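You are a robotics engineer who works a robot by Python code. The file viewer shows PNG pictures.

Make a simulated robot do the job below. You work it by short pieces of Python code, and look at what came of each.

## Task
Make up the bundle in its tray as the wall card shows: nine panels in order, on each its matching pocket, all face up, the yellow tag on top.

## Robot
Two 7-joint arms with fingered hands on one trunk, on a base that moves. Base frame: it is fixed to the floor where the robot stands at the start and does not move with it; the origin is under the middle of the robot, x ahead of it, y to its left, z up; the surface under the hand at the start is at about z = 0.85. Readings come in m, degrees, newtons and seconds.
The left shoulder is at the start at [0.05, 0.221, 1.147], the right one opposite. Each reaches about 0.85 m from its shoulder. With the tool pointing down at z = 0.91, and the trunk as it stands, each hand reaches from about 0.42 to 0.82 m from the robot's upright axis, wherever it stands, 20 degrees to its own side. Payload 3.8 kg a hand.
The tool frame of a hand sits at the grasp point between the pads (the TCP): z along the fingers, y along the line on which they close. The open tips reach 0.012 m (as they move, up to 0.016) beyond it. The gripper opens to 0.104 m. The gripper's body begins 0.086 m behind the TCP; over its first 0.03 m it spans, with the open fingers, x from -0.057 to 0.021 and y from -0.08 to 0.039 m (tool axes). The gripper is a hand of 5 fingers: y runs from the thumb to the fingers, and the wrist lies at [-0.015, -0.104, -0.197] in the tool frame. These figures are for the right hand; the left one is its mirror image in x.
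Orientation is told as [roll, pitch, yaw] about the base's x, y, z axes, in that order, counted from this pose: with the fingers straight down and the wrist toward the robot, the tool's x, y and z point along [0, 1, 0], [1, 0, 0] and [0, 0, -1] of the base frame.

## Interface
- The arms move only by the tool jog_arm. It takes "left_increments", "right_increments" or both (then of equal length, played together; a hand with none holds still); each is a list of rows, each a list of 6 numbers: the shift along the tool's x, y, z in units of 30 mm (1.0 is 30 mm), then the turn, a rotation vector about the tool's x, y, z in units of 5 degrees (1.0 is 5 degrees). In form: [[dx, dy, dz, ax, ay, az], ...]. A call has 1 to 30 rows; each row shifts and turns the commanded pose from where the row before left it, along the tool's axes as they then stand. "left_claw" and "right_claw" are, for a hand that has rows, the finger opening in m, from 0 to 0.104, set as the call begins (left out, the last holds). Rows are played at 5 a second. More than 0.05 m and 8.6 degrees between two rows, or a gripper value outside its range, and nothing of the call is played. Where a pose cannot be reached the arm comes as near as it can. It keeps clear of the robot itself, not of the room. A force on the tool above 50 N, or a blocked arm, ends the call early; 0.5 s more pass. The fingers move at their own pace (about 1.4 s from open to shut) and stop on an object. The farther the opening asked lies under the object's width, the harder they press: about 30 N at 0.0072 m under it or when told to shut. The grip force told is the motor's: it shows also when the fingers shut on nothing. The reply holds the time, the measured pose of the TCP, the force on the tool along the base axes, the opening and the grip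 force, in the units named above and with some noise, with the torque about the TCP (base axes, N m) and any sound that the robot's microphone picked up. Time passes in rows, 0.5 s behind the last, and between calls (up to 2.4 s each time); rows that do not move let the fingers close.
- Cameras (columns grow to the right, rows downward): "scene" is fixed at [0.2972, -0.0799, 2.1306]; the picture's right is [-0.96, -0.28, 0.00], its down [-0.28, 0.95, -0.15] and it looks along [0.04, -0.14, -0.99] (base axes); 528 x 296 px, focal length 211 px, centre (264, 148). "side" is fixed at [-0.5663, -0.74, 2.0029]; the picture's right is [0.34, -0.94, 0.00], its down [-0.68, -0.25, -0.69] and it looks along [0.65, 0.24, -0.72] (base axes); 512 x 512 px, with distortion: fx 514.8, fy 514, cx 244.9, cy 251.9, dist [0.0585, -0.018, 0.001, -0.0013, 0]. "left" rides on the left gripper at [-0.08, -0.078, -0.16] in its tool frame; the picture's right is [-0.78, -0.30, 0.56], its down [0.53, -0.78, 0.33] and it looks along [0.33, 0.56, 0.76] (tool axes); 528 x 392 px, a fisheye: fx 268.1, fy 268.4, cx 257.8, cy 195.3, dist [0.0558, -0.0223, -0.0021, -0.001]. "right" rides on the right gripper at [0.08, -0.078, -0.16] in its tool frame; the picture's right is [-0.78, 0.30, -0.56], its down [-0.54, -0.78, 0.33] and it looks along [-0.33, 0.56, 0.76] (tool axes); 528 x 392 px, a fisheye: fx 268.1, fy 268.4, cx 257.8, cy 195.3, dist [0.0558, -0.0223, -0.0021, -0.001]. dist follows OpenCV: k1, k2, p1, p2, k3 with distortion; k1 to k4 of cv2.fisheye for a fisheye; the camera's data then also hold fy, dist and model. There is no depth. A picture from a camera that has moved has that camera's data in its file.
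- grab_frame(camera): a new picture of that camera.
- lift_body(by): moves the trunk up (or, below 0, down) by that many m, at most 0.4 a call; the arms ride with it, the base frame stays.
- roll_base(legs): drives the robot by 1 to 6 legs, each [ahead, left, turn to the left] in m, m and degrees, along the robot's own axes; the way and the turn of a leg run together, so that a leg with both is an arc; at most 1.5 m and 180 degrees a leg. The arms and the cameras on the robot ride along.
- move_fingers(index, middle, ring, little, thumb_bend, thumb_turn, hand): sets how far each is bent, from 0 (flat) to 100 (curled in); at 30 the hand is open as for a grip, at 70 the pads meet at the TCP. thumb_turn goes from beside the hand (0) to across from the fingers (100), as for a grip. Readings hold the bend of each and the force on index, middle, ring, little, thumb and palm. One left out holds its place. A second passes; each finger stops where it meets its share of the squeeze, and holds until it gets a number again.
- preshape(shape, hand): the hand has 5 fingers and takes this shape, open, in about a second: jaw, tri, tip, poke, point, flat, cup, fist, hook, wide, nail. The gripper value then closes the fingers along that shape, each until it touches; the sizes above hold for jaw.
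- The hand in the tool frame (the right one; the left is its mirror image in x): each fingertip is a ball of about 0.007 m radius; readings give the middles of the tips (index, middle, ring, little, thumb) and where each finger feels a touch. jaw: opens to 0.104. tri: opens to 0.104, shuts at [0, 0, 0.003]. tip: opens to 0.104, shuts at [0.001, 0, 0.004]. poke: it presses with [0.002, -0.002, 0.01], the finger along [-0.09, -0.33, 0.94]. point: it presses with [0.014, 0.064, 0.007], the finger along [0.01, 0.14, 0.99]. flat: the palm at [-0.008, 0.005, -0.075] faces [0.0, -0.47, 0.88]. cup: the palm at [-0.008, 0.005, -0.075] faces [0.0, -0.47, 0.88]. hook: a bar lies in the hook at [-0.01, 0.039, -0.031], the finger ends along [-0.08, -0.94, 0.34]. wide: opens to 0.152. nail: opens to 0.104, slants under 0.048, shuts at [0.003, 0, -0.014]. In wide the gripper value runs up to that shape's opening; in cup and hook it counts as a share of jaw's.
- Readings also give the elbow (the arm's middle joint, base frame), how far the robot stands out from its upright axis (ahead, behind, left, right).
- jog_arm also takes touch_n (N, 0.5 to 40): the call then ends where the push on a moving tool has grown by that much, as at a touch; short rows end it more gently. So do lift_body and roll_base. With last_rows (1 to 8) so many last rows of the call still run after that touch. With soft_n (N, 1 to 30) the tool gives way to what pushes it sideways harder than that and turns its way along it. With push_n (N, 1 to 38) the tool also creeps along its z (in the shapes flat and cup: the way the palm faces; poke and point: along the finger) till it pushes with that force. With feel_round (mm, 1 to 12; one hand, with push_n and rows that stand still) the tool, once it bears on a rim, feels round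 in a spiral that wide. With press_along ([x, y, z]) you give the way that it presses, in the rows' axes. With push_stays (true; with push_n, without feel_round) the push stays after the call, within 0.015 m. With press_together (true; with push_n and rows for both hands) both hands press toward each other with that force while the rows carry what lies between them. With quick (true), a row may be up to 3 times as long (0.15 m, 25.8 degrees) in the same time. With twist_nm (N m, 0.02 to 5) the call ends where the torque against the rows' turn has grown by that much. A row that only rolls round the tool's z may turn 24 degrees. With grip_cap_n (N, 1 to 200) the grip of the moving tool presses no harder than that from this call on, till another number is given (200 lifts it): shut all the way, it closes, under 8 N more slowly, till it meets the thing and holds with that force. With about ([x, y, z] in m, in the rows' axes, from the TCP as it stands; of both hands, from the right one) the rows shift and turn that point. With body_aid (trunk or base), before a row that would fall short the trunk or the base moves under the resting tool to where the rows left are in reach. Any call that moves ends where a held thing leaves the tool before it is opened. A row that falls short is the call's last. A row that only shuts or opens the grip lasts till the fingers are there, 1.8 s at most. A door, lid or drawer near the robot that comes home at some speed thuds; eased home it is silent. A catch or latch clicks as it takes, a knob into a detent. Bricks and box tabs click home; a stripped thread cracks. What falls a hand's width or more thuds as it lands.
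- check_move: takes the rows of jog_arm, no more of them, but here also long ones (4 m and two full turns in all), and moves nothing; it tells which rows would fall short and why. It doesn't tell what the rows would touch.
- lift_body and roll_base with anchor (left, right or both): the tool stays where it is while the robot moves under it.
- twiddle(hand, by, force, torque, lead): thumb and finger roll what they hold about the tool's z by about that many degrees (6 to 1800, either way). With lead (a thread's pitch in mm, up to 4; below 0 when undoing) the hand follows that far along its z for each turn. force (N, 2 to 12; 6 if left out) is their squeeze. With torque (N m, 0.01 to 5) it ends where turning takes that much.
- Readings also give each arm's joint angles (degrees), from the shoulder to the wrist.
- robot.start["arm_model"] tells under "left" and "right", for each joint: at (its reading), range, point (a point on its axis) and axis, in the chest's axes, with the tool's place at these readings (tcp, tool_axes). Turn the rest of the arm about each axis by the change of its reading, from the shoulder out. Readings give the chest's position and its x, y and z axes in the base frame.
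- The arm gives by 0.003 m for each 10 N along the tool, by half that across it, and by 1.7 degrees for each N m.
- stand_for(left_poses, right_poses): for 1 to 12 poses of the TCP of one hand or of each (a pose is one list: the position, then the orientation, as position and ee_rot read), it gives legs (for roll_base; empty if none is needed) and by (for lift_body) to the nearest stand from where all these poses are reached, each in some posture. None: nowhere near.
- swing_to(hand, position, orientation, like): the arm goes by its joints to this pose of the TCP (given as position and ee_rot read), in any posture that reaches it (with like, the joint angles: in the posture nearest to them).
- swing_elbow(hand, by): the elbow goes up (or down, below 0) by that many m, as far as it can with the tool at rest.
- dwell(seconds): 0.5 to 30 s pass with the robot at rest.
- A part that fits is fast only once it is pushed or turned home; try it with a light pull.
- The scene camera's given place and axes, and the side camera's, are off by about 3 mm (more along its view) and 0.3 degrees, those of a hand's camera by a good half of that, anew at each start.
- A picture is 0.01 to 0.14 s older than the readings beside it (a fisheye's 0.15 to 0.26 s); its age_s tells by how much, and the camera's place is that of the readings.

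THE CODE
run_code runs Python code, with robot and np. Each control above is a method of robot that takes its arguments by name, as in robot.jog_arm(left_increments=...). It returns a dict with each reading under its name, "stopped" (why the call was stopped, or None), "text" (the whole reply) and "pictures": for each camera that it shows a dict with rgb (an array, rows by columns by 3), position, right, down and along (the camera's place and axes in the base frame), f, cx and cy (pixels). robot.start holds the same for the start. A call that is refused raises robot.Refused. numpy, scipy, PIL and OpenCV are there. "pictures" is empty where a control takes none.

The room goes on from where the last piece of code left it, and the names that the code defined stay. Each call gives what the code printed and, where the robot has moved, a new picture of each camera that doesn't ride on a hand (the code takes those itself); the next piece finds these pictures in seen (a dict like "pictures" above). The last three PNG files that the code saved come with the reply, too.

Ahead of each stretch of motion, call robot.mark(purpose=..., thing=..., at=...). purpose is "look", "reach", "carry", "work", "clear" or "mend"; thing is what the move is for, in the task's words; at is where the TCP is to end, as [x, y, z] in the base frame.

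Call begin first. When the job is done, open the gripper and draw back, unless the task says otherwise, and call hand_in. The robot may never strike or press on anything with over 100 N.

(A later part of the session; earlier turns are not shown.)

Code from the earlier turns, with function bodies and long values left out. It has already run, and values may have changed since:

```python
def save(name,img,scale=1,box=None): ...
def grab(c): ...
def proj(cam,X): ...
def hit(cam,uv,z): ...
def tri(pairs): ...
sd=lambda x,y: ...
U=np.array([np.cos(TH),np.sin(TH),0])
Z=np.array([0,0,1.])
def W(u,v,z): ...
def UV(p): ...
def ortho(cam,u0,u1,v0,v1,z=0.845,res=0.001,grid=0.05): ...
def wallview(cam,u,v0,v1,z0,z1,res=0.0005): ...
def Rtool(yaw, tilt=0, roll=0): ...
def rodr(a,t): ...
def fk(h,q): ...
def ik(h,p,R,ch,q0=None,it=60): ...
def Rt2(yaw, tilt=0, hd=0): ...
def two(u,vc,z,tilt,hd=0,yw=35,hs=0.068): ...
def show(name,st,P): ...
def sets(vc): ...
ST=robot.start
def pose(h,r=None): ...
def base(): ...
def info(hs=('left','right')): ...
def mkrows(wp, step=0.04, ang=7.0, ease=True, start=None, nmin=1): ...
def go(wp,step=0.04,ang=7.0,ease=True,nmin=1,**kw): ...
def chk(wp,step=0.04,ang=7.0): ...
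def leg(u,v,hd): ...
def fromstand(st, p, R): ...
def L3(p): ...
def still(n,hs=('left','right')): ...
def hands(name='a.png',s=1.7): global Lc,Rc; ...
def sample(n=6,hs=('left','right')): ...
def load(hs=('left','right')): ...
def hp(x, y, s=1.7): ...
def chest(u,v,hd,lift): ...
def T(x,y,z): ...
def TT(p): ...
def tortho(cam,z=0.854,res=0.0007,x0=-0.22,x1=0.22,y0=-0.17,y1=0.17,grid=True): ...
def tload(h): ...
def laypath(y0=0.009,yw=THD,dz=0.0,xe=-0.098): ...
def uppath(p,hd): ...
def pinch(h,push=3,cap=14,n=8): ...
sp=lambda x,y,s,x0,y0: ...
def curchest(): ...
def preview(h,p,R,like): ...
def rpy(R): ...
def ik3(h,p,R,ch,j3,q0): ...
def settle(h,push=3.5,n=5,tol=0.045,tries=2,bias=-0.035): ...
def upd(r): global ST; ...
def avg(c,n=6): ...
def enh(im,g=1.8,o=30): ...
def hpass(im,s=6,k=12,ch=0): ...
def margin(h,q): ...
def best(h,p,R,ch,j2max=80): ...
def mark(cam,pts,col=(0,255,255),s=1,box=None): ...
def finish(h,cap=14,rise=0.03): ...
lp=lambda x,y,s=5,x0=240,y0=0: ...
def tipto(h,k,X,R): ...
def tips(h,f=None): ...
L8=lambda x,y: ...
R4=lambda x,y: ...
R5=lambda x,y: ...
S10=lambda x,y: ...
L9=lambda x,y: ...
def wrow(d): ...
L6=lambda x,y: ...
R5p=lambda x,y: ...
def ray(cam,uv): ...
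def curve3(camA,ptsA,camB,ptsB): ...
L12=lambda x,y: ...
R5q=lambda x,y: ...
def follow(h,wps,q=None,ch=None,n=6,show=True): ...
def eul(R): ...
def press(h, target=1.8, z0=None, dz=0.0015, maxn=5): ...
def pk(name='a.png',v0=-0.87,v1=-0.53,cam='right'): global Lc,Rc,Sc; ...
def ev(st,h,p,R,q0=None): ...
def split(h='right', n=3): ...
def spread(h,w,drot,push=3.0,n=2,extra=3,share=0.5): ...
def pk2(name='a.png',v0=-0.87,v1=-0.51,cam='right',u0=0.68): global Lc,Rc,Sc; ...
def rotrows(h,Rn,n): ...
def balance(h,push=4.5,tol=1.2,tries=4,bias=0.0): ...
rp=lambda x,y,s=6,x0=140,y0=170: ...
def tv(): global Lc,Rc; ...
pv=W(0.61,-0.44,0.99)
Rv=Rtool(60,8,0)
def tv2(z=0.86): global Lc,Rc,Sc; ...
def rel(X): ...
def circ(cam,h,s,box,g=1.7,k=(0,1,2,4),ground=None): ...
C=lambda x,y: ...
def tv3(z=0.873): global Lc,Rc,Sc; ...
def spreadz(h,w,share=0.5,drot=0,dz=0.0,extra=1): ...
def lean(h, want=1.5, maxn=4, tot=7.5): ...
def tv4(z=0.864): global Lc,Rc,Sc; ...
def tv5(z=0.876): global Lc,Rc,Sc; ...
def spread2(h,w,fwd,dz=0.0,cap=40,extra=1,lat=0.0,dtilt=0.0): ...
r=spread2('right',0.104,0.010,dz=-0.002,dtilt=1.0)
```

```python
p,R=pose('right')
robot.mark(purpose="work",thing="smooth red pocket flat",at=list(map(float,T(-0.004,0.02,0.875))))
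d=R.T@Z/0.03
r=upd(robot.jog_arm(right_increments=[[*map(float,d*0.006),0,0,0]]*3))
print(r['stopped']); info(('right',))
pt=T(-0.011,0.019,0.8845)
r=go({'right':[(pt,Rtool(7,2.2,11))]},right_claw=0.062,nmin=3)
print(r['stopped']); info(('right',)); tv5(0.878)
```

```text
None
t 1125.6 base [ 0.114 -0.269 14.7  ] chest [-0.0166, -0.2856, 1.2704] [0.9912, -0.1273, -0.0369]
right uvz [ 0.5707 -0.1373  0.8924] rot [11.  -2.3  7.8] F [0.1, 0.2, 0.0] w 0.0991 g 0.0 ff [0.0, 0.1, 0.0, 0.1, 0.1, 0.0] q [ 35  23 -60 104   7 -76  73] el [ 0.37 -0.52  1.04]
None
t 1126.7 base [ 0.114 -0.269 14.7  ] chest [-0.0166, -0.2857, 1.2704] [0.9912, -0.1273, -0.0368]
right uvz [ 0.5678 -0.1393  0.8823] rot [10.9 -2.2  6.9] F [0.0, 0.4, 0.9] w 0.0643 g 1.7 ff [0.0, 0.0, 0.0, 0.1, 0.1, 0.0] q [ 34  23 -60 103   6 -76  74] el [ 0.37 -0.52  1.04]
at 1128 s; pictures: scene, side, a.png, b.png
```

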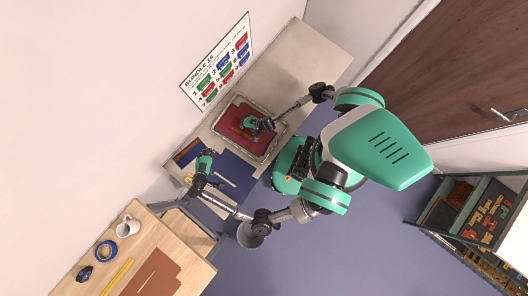

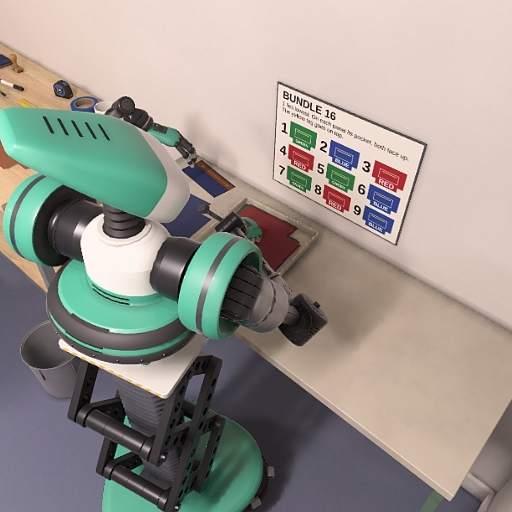

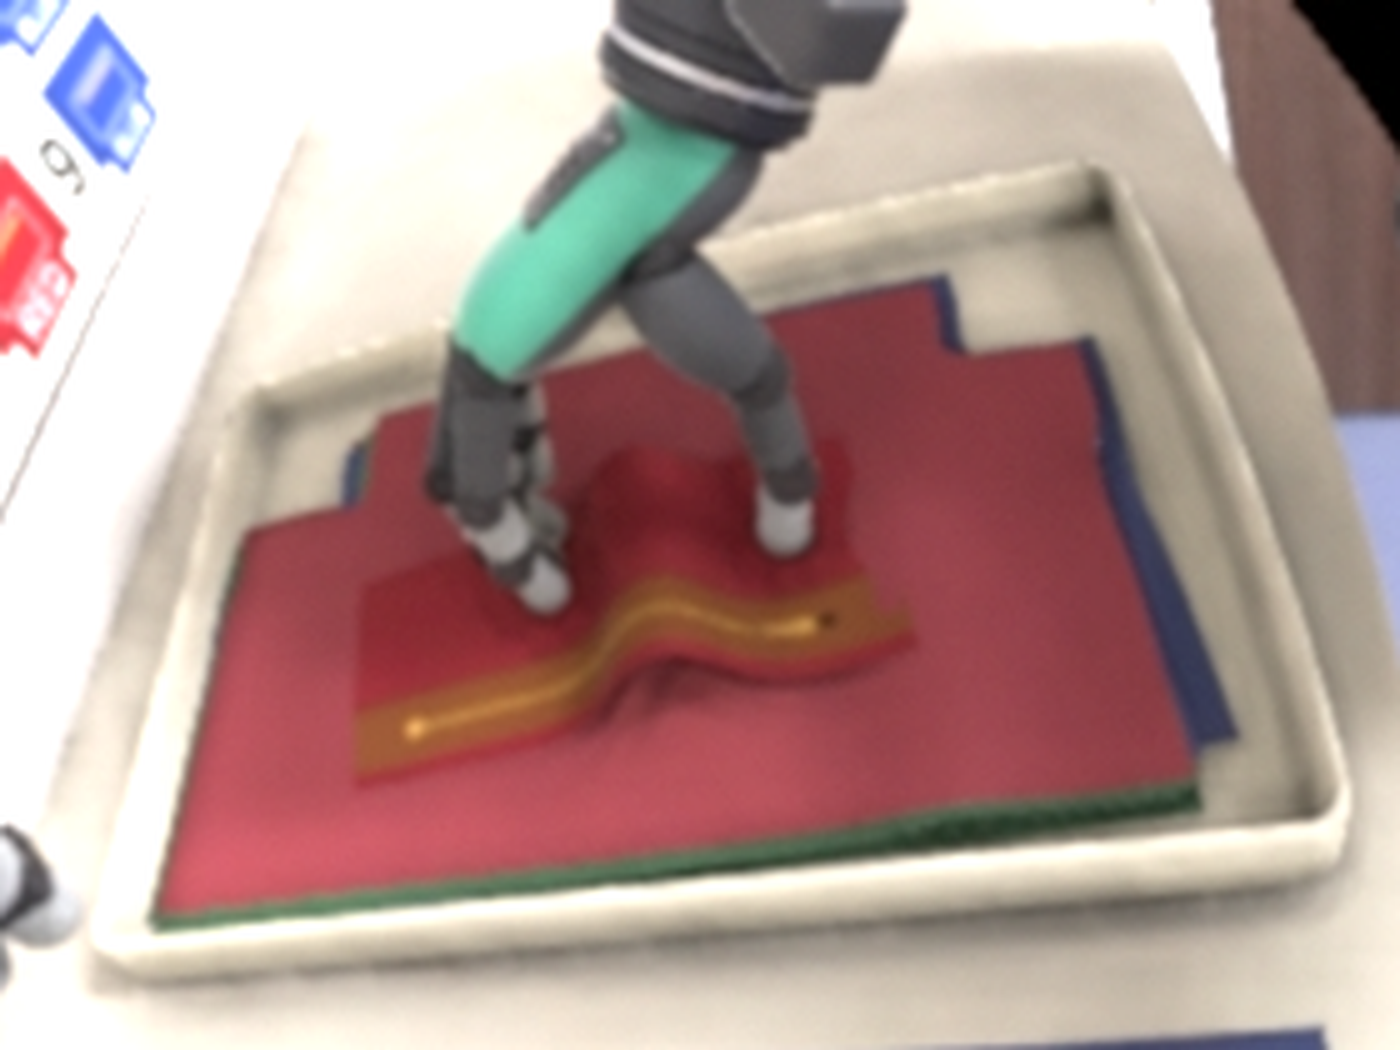

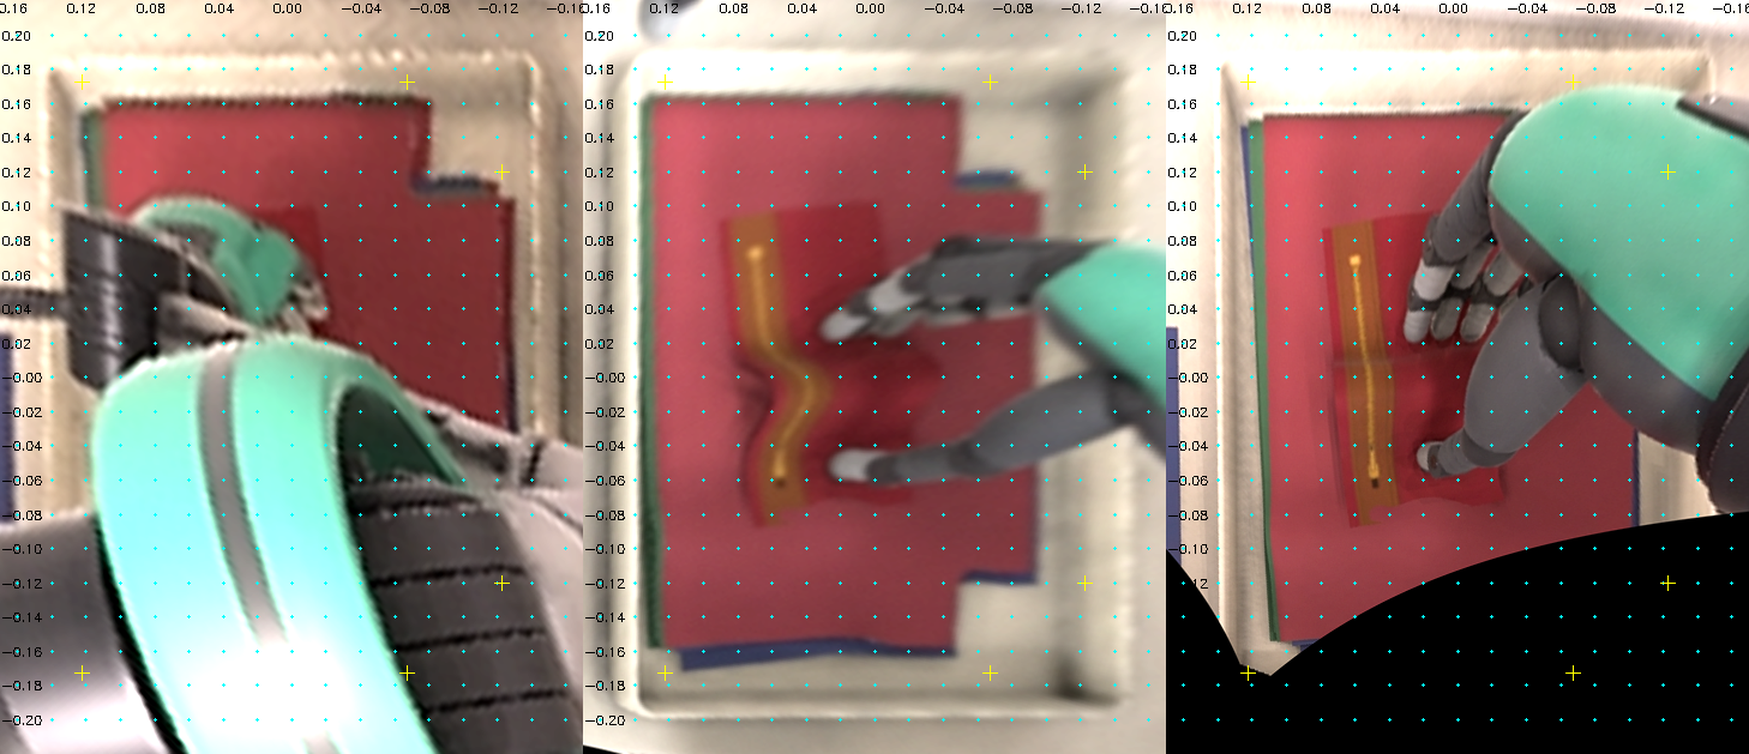

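```python
Lc=avg('left',5);Rc=avg('right',5)
save('a.png',enh(Rc['rgb'],2.6,25),5,(120,150,380,380))
save('b.png',enh(Lc['rgb'],2.4,30),12,(345,75,455,160))
```

```text
at 1131 s; pictures: a.png, b.png
```

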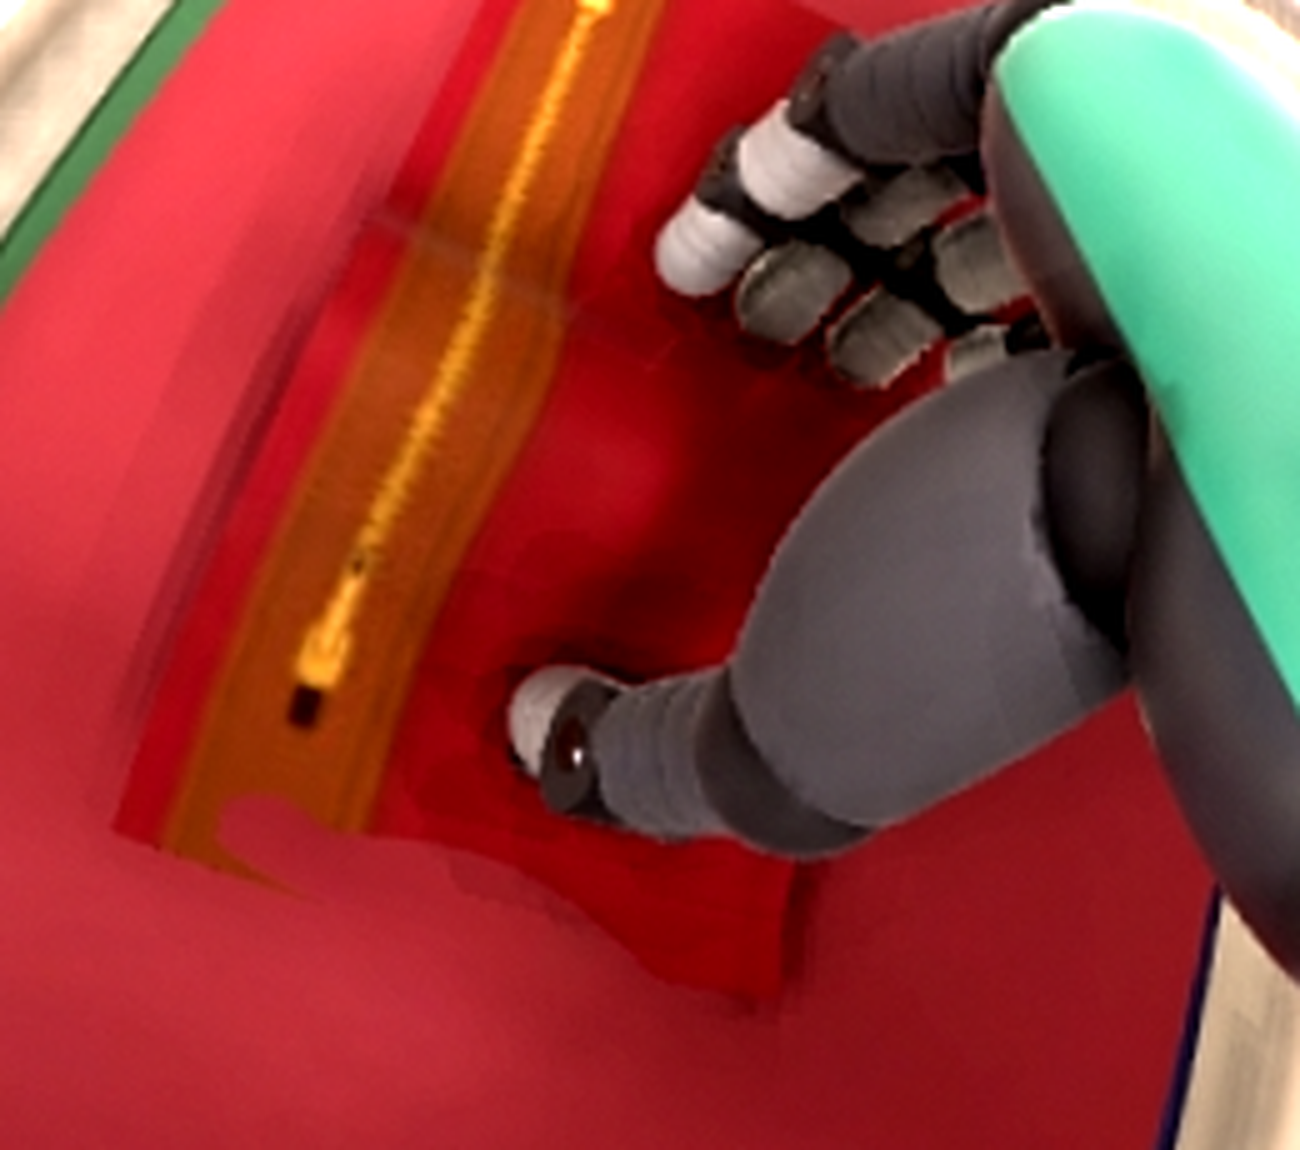

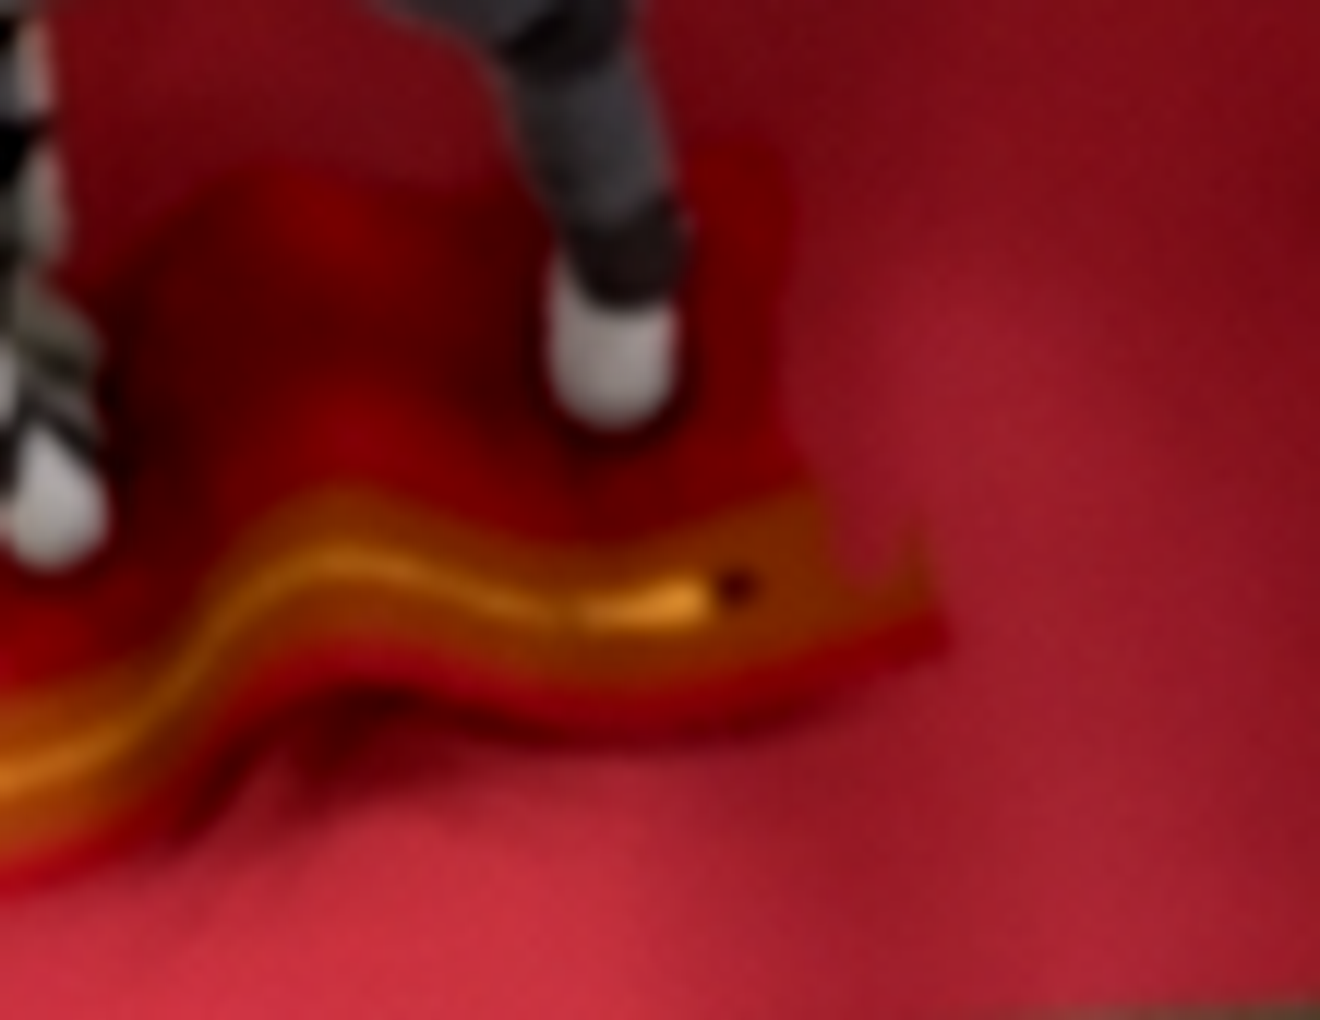

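```python
press('right',3.5,z0=0.8765)
split('right')
r=spread2('right',0.104,0.004,dz=-0.0015,dtilt=0.3,lat=-0.002)
print(r['stopped']); split('right'); info(('right',)); print(TT(pose('right')[0])); tv5(0.878)
```

```text
press z 0.8796 F 1.21 tx 0.015
  press z 0.8788 F 1.55 tx 0.006
  press z 0.8788 F 2.72 tx -0.006
  F 2.88 tx -0.006 thumb 1.22 fingers 1.66 Fuv [1.14 0.48] w 0.0328 tips [[np.float64(0.5901), np.float64(-0.1474), np.float64(0.8747)], [np.float64(0.5869), np.float64(-0.165), np.float64(0.8728)], [np.float64(0.5414), np.float64(-0.1426), np.float64(0.8744)]]
None
  F 2.50 tx -0.040 thumb 0.91 fingers 1.59 Fuv [0. 0.] w 0.0957 tips [[np.float64(0.6323), np.float64(-0.1422), np.float64(0.8722)], [np.float64(0.6346), np.float64(-0.159), np.float64(0.8732)], [np.float64(0.51), np.float64(-0.1452), np.float64(0.8719)]]
t 1138.7 base [ 0.114 -0.269 14.7  ] chest [-0.0168, -0.2857, 1.2704] [0.9912, -0.1273, -0.0366]
right uvz [ 0.5711 -0.1403  0.8753] rot [11.1 -2.7  7.1] F [0.0, 0.0, 2.5] w 0.0957 g 0.1 ff [0.1, 0.0, 0.0, 0.0, 0.0, 0.0] q [ 34  23 -60 102   5 -74  74] el [ 0.36 -0.52  1.04]
[-0.00760413  0.01730658  0.8753    ]
at 1140 s; pictures: scene, side, a.png, b.png
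```

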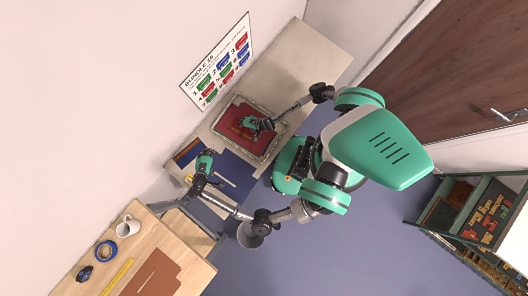

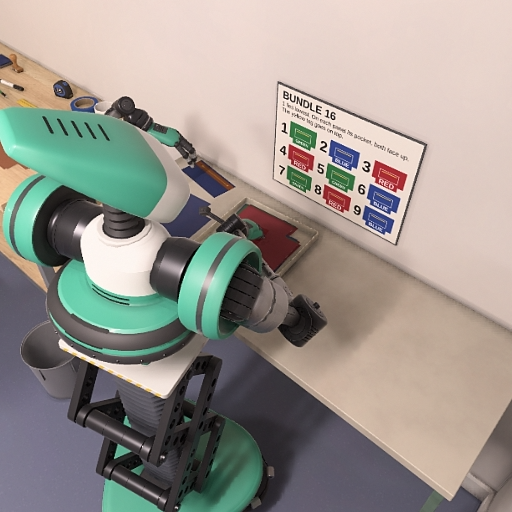

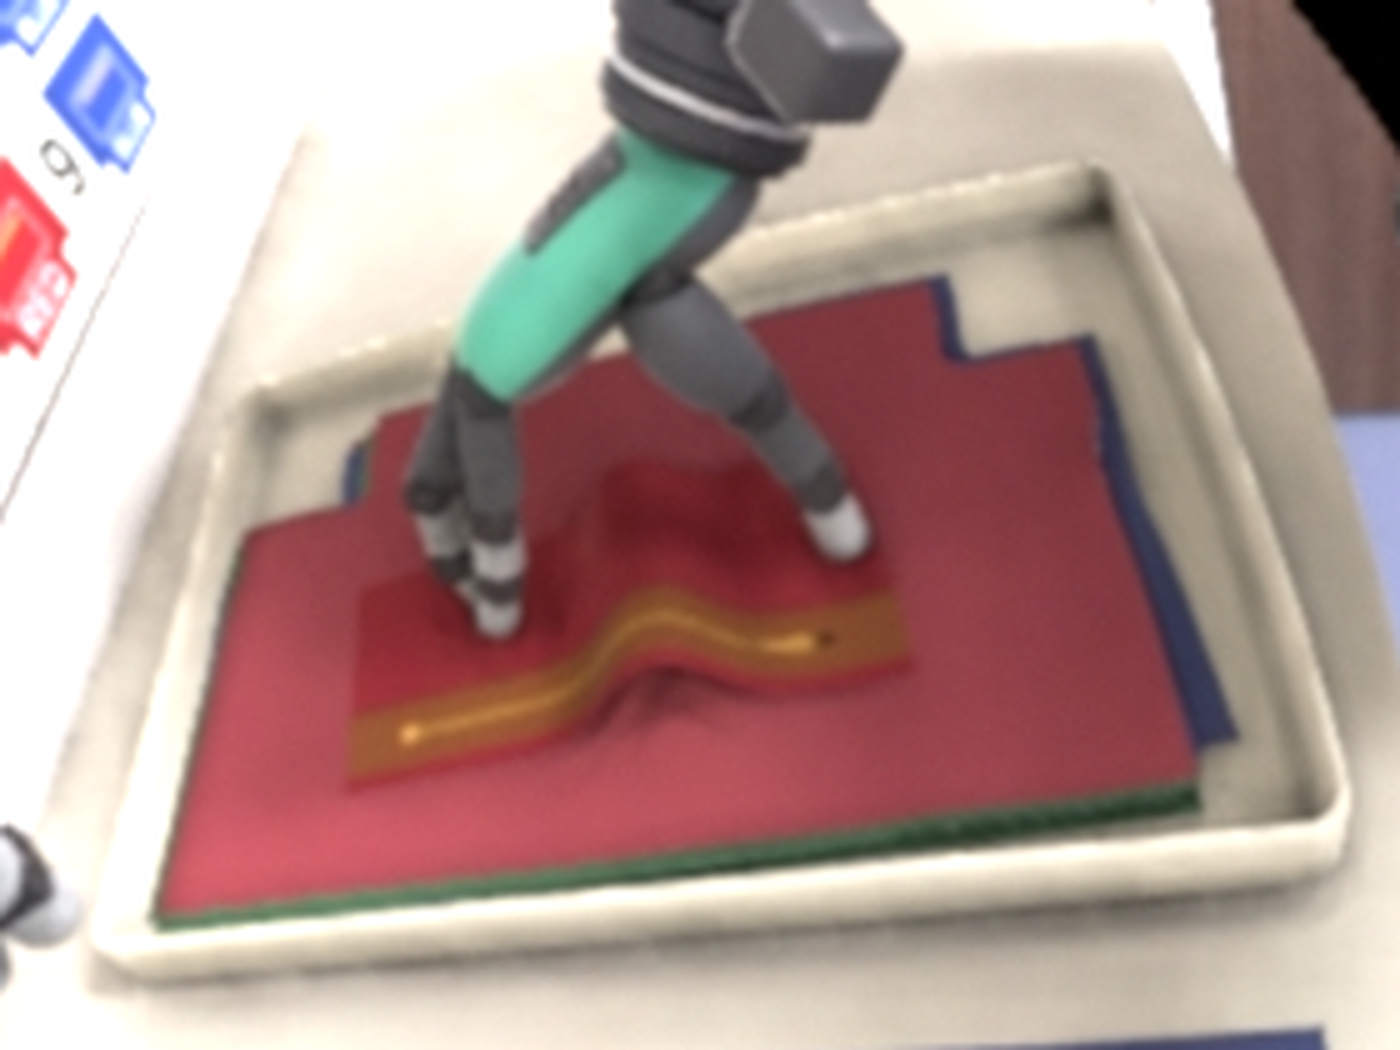

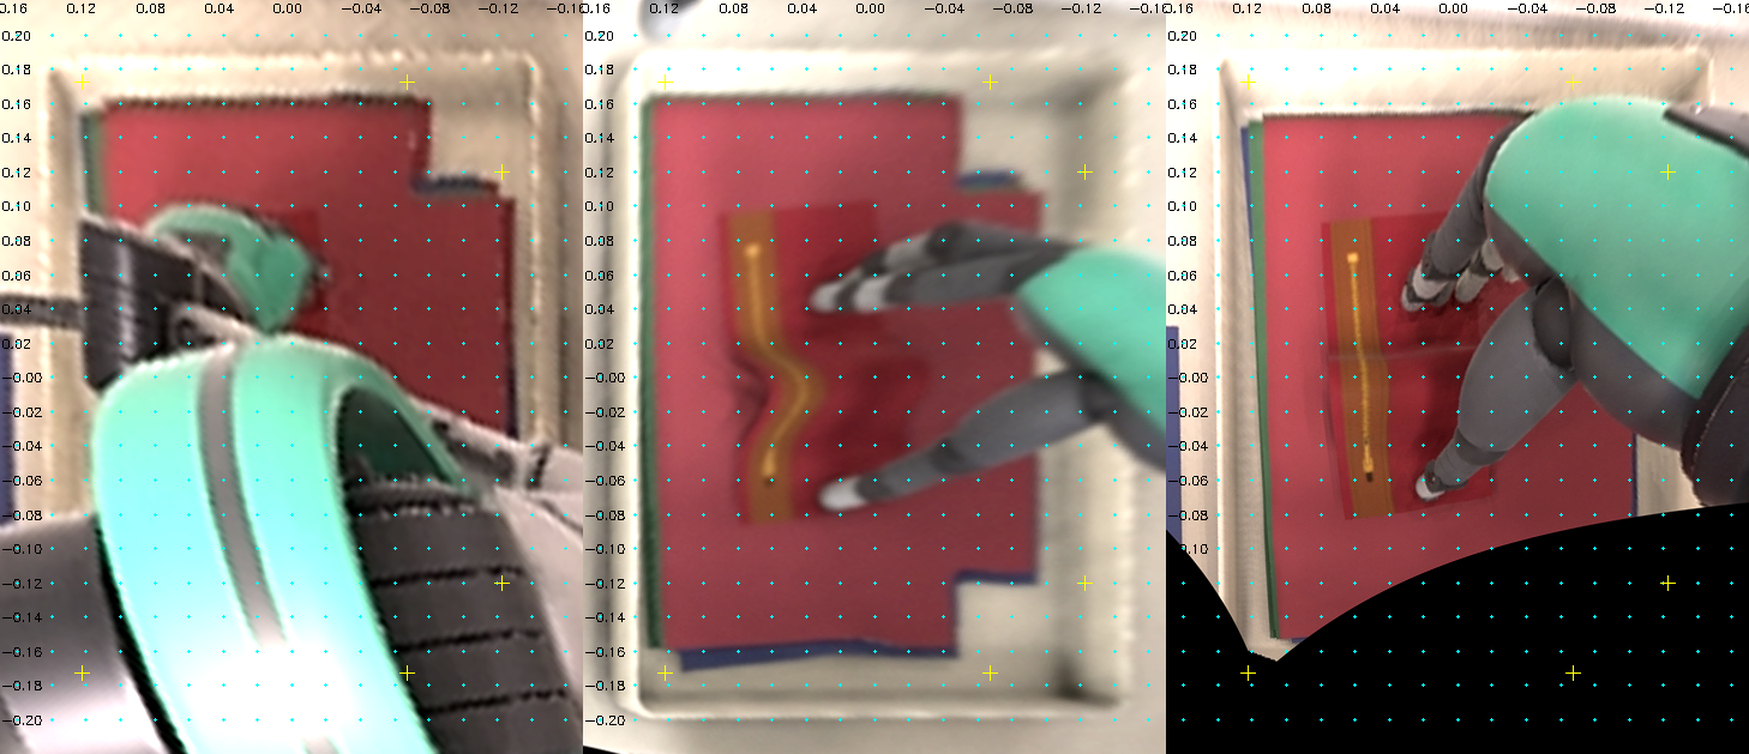

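```python
Lc=avg('left',4);Sc=avg('side',4);Cc=avg('scene',6)
save('a.png',np.hstack([ortho(Lc,0.28,0.86,-0.02,0.38,z=0.853,res=0.0007),ortho(Cc,0.28,0.86,-0.02,0.38,z=0.853,res=0.0007),ortho(Sc,0.28,0.86,-0.02,0.38,z=0.853,res=0.0007)]))
print(UV(pv), np.round(Rv,2)); info()
```

```text
[ 0.61 -0.44  0.99] [[-0.61  0.78  0.11]
 [ 0.79  0.61  0.09]
 [ 0.    0.14 -0.99]]
t 1138.7 base [ 0.114 -0.269 14.7  ] chest [-0.0168, -0.2857, 1.2704] [0.9912, -0.1273, -0.0366]
left uvz [0.5688 0.1277 1.0434] rot [ -0.2  -8.3 -53.4] F [-0.5, -0.2, -1.0] w 0.0967 g 0.3 ff [0.1, 0.0, 0.0, 0.0, 0.0, 0.0] q [ 47  44 -24  78  89 -84 -55] el [0.19 0.18 1.13]
right uvz [ 0.5711 -0.1403  0.8753] rot [11.1 -2.7  7.1] F [0.0, 0.0, 2.5] w 0.0957 g 0.1 ff [0.1, 0.0, 0.0, 0.0, 0.0, 0.0] q [ 34  23 -60 102   5 -74  74] el [ 0.36 -0.52  1.04]
at 1143 s; pictures: a.png
```

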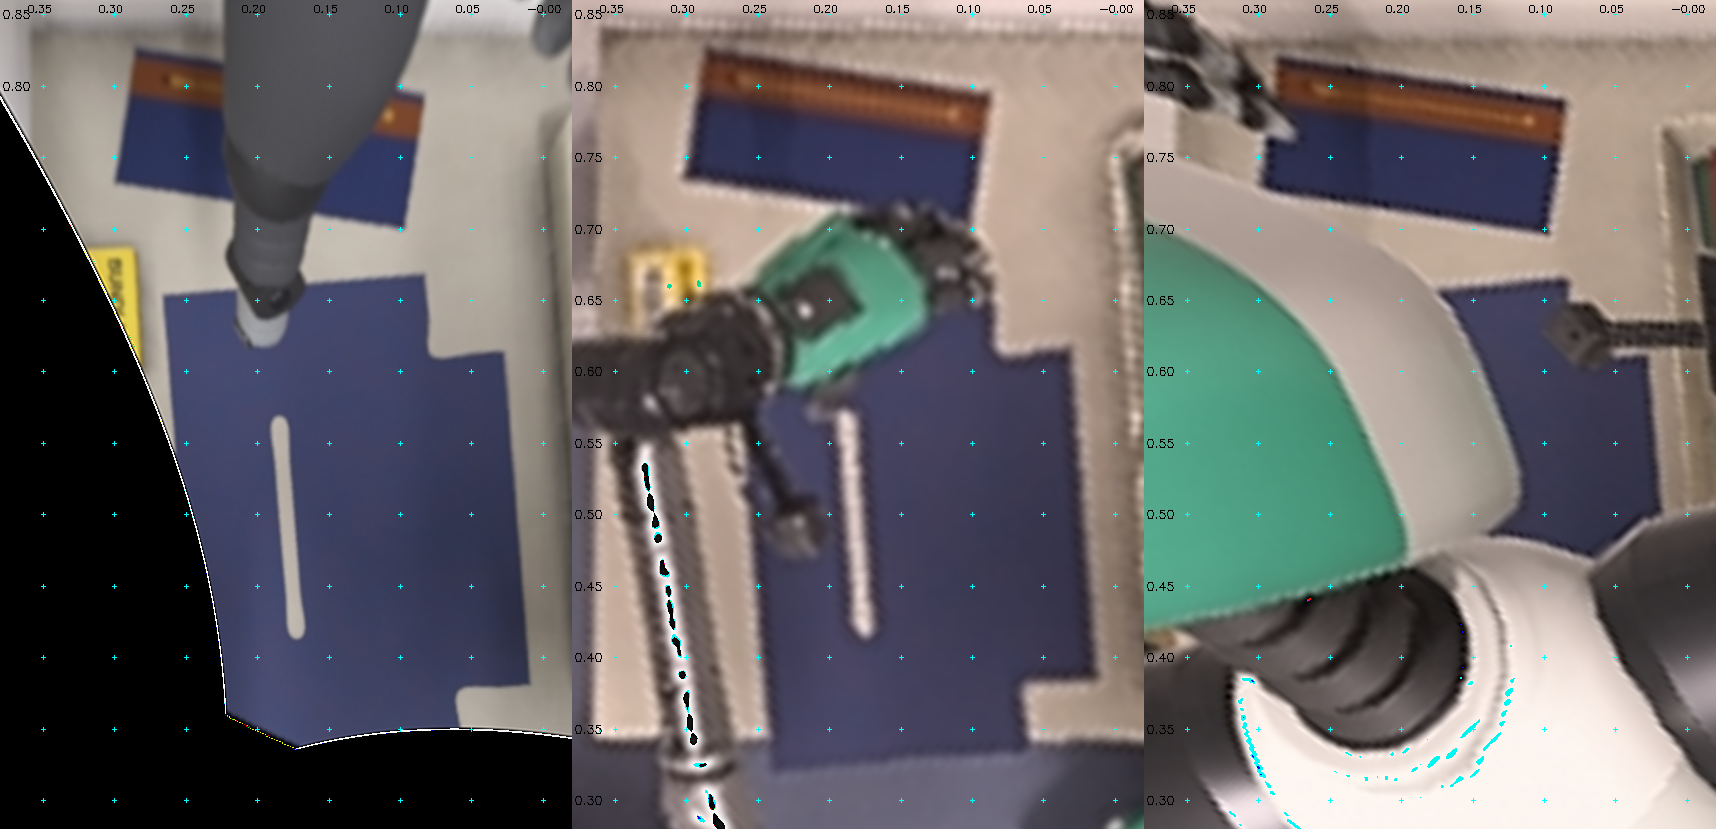

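```python
pb=W(0.406,0.133,0.862); Rb=Rtool(4.6,0.4,0)
p,R=pose('right')
wpR=[(p+0.04*Z,R),(W(0.59,-0.28,0.975),Rtool(28,6,5)),(pv,Rv)]
wpL=[(W(0.50,0.135,0.985),Rtool(-25,4,0)),(pb+0.045*Z+0.005*U,Rtool(2,1,0)),(pb+0.008*Z,Rb)]
_=chk({'right':wpR,'left':wpL})
upL=uppath(pb,4.6)
for q,Rq in upL: print(UV(q).round(3))
_=chk({'left':wpL+[(pb,Rb)]+upL+[(T(0.125,0.01,1.18),Rtool(-6,20,0))]},step=0.049,ang=8.4)
```

```text
every row is in reach
left fingertips at the last pose, as now bent (base frame): [[0.482, -0.053, 0.868], [0.487, -0.037, 0.866], [0.492, -0.021, 0.869], [0.495, -0.006, 0.889], [0.37, -0.011, 0.868]]
right fingertips at the last pose, as now bent (base frame): [[0.439, -0.599, 0.993], [0.452, -0.611, 0.994], [0.462, -0.623, 0.998], [0.468, -0.639, 1.016], [0.355, -0.672, 0.981]]
[0.468 0.138 1.   ]
[0.543 0.144 1.09 ]
[0.6   0.149 1.17 ]
every row is in reach
left fingertips at the last pose, as now bent (base frame): [[0.647, -0.425, 1.197], [0.656, -0.411, 1.196], [0.663, -0.396, 1.198], [0.663, -0.378, 1.217], [0.552, -0.367, 1.157]]
at 1146 s; pictures: scene, side
```

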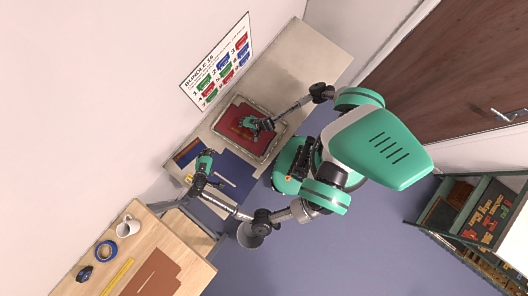

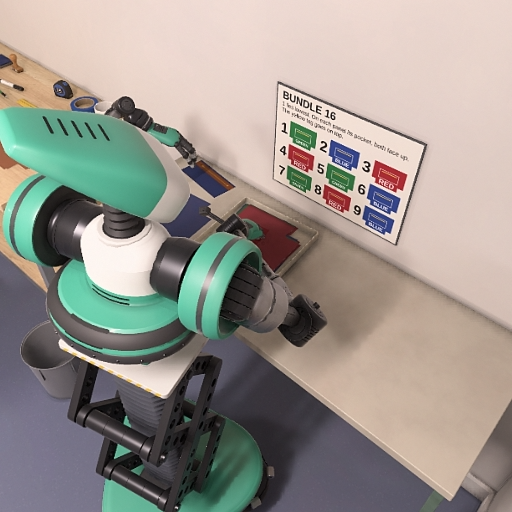

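```python
robot.mark(purpose="reach",thing="blue panel 9",at=list(map(float,pb)))
r=go({'right':wpR,'left':wpL},step=0.035,ang=6,left_claw=0.088,grip_cap_n=200)
print(r['stopped']); info(); hands('a.png')
Rc=avg('right',2);Sc=avg('side',2)
save('b.png',enh(np.hstack([tortho(Sc,0.879),tortho(Rc,0.879)]),1.6,0),1.3)
```

```text
None
t 1149.7 base [ 0.114 -0.269 14.7  ] chest [-0.0167, -0.2859, 1.2702] [0.9912, -0.1273, -0.0369]
left uvz [0.4066 0.1355 0.8692] rot [-0.1 -0.4  4.3] F [0.4, -0.3, 0.3] w 0.0869 g 0.0 ff [0.0, 0.0, 0.0, 0.0, 0.0, 0.0] q [-22  60  -1 121  39 -48  23] el [-0.02  0.19  1.12]
right uvz [ 0.6098 -0.4394  0.9897] rot [-0.1 -7.9 59.9] F [0.4, 0.0, -0.1] w 0.1029 g 0.0 ff [0.0, 0.0, 0.0, 0.0, 0.0, 0.0] q [ 28  88 -42 113 105 -36 -33] el [ 0.29 -0.75  1.25]
at 1150 s; pictures: scene, side, a.png, b.png
```

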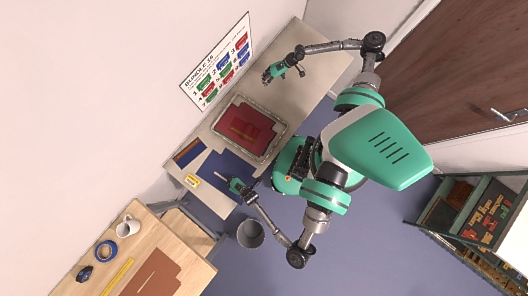

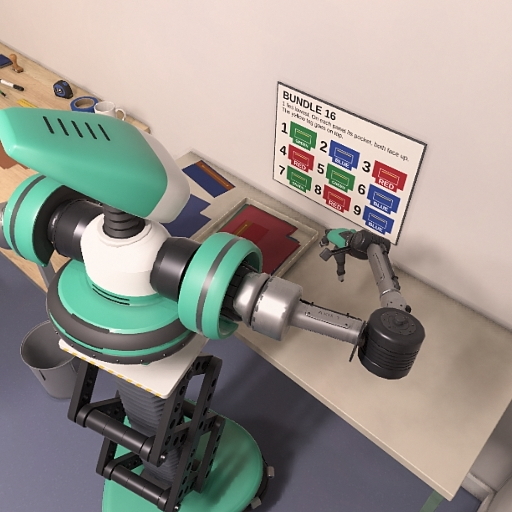

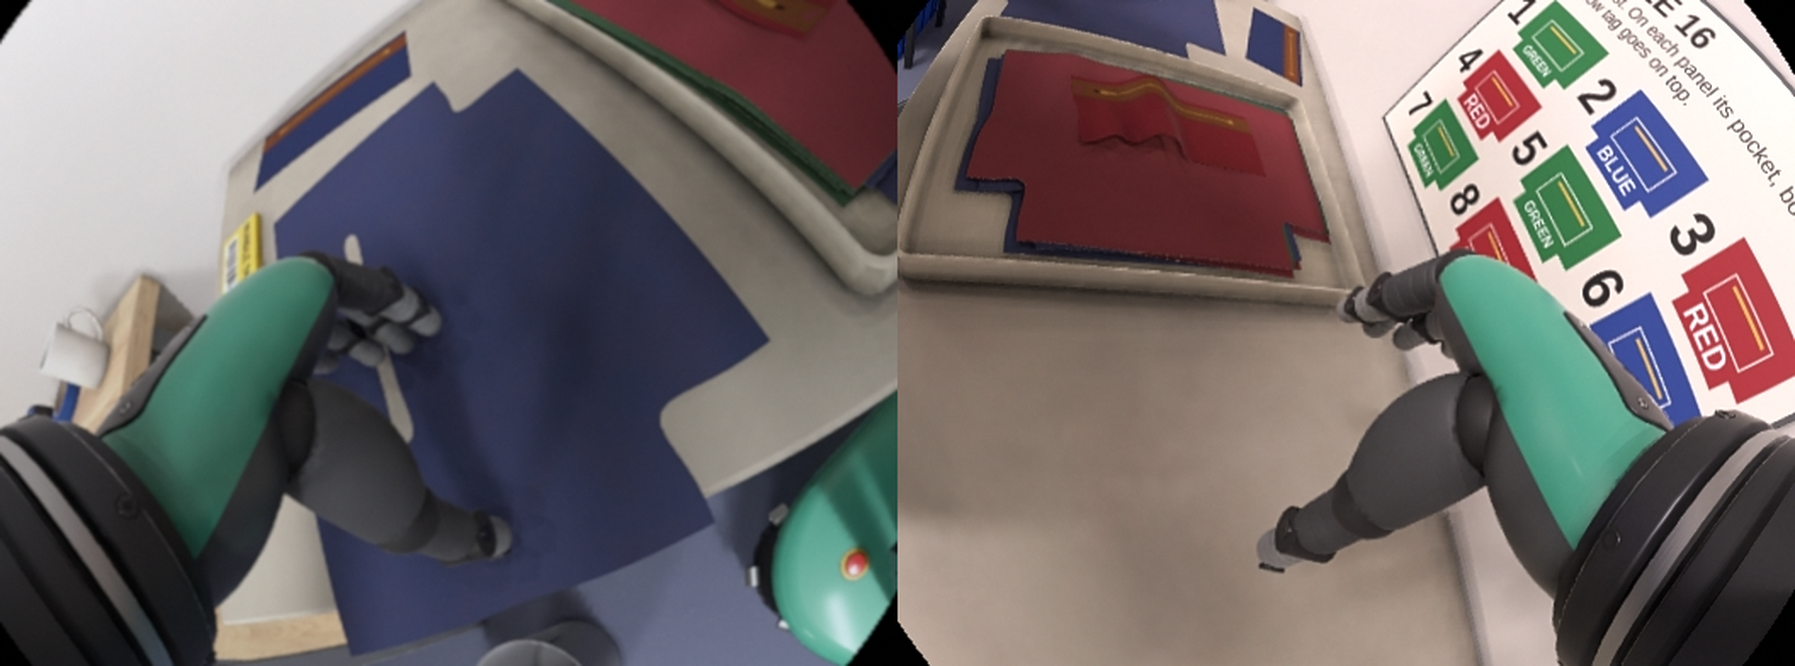

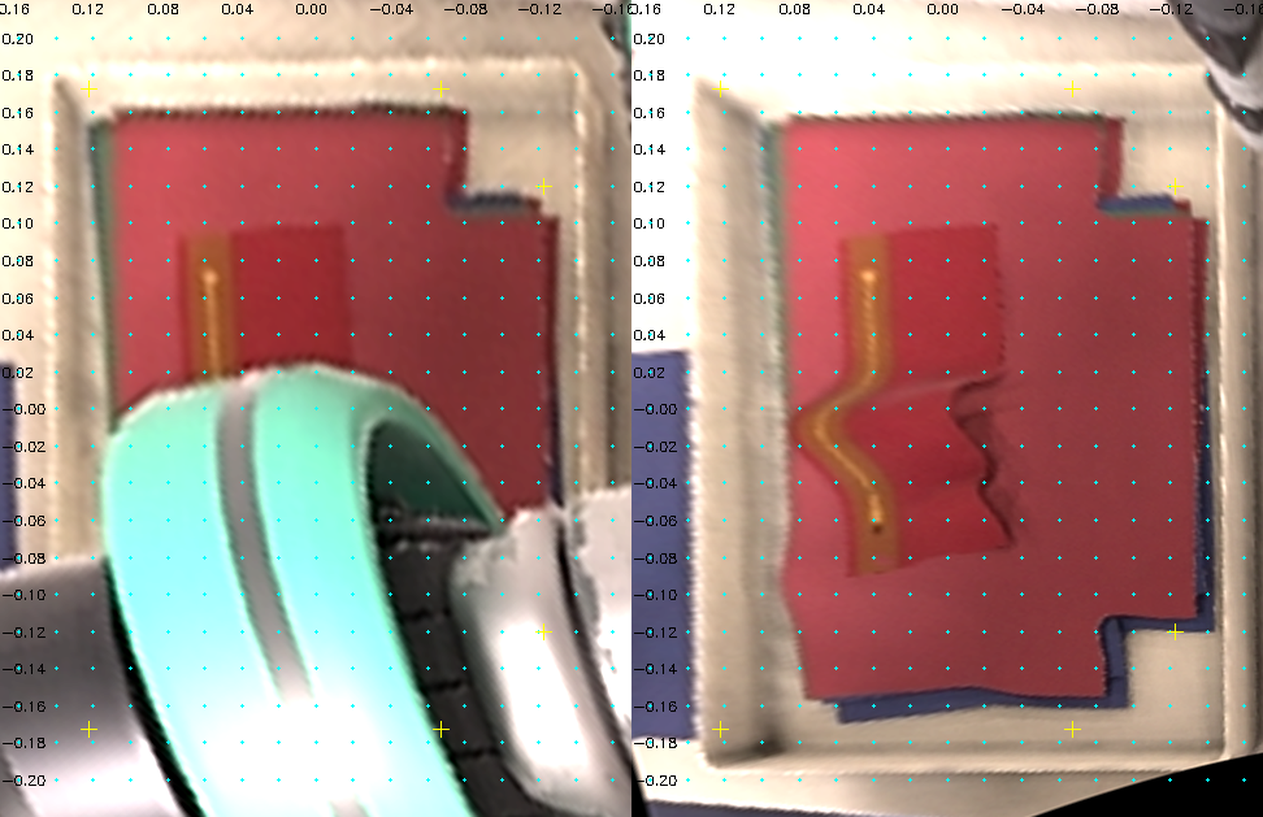

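```python
press('left',3.8,z0=0.861)
split('left'); info(('left',))
```

```text
press z 0.8622 F 0.20 tx -0.022
  press z 0.8619 F 4.06 tx -0.045
  F 4.06 tx -0.045 thumb 1.59 fingers 2.47 Fuv [-0.19  0.07] w 0.089 tips [[np.float64(0.4578), np.float64(0.1477), np.float64(0.8588)], [np.float64(0.4564), np.float64(0.1638), np.float64(0.8618)], [np.float64(0.3555), np.float64(0.1295), np.float64(0.8582)]]
t 1152.2 base [ 0.114 -0.269 14.7  ] chest [-0.0171, -0.286, 1.2702] [0.9912, -0.1273, -0.0365]
left uvz [0.4072 0.1334 0.8619] rot [-0.1 -0.5  4.3] F [-0.2, 0.6, 4.0] w 0.089 g 8.7 ff [0.0, 0.0, 0.0, 0.0, 0.1, 0.1] q [-21  59  -2 120  38 -47  23] el [-0.02  0.19  1.12]
at 1152 s; pictures: scene, side
```

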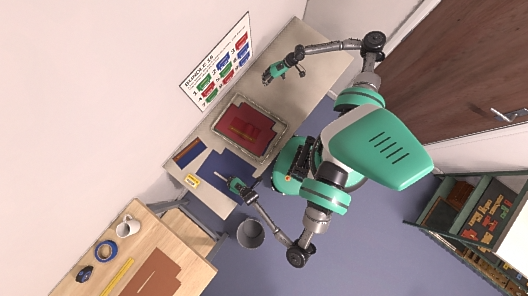

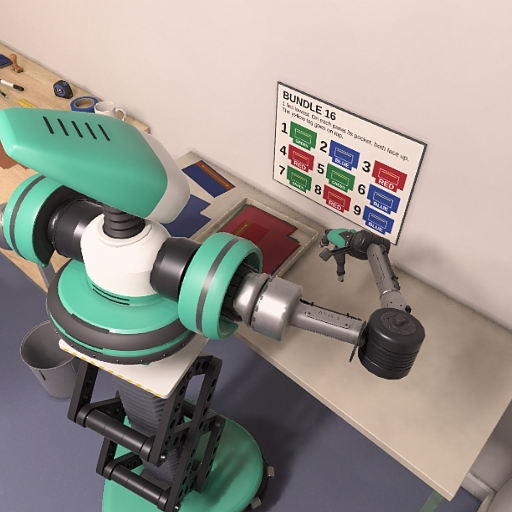

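```python
Lc=grab('left'); save('a.png',enh(Lc['rgb'],2.2,10),3,(120,20,480,392))
```

```text
at 1152 s; pictures: a.png
```

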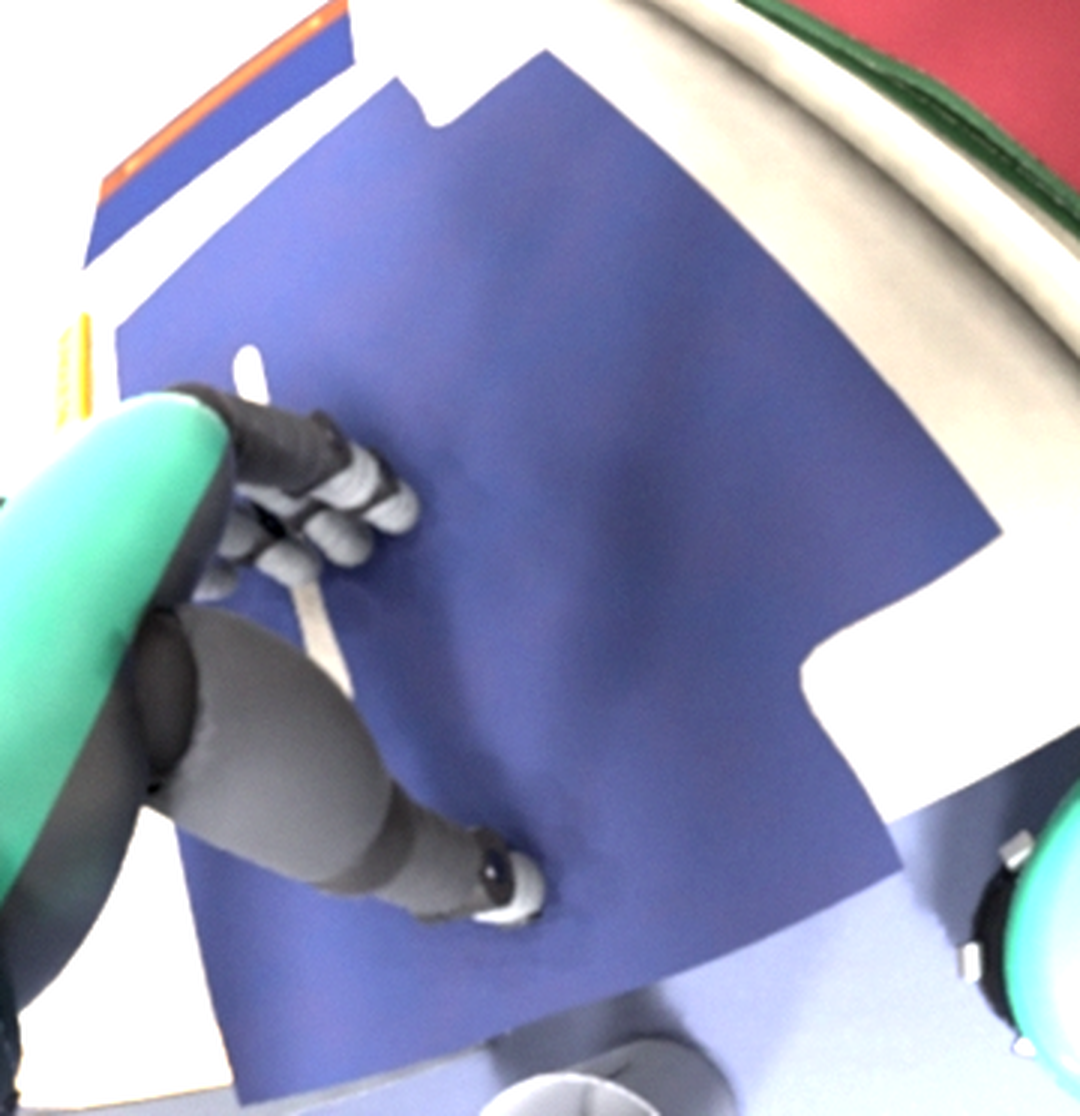

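```python
robot.mark(purpose="work",thing="pinch up blue panel 9",at=list(map(float,pose('left')[0])))
r=upd(robot.jog_arm(left_increments=[[0,0,0.0003/0.03,0.035,0,0]]))
th,fi=split('left'); info(('left',))
Lc=grab('left'); save('a.png',enh(Lc['rgb'],2.0,10),3,(120,20,480,392))
```

```text
F 5.80 tx -0.006 thumb 2.88 fingers 2.92 Fuv [ 0.49 -0.67] w 0.0857 tips [[np.float64(0.453), np.float64(0.1483), np.float64(0.8575)], [np.float64(0.4496), np.float64(0.1642), np.float64(0.8617)], [np.float64(0.3614), np.float64(0.1306), np.float64(0.8578)]]
t 1152.9 base [ 0.114 -0.269 14.7  ] chest [-0.0166, -0.2862, 1.2701] [0.9912, -0.1273, -0.0364]
left uvz [0.4069 0.1335 0.8622] rot [ 0.  -0.3  4.3] F [0.2, -0.8, 5.8] w 0.0857 g 1.6 ff [0.0, 0.0, 0.0, 0.0, 0.0, 0.0] q [-21  60  -2 120  38 -47  23] el [-0.02  0.19  1.12]
at 1153 s; pictures: scene, side, a.png
```

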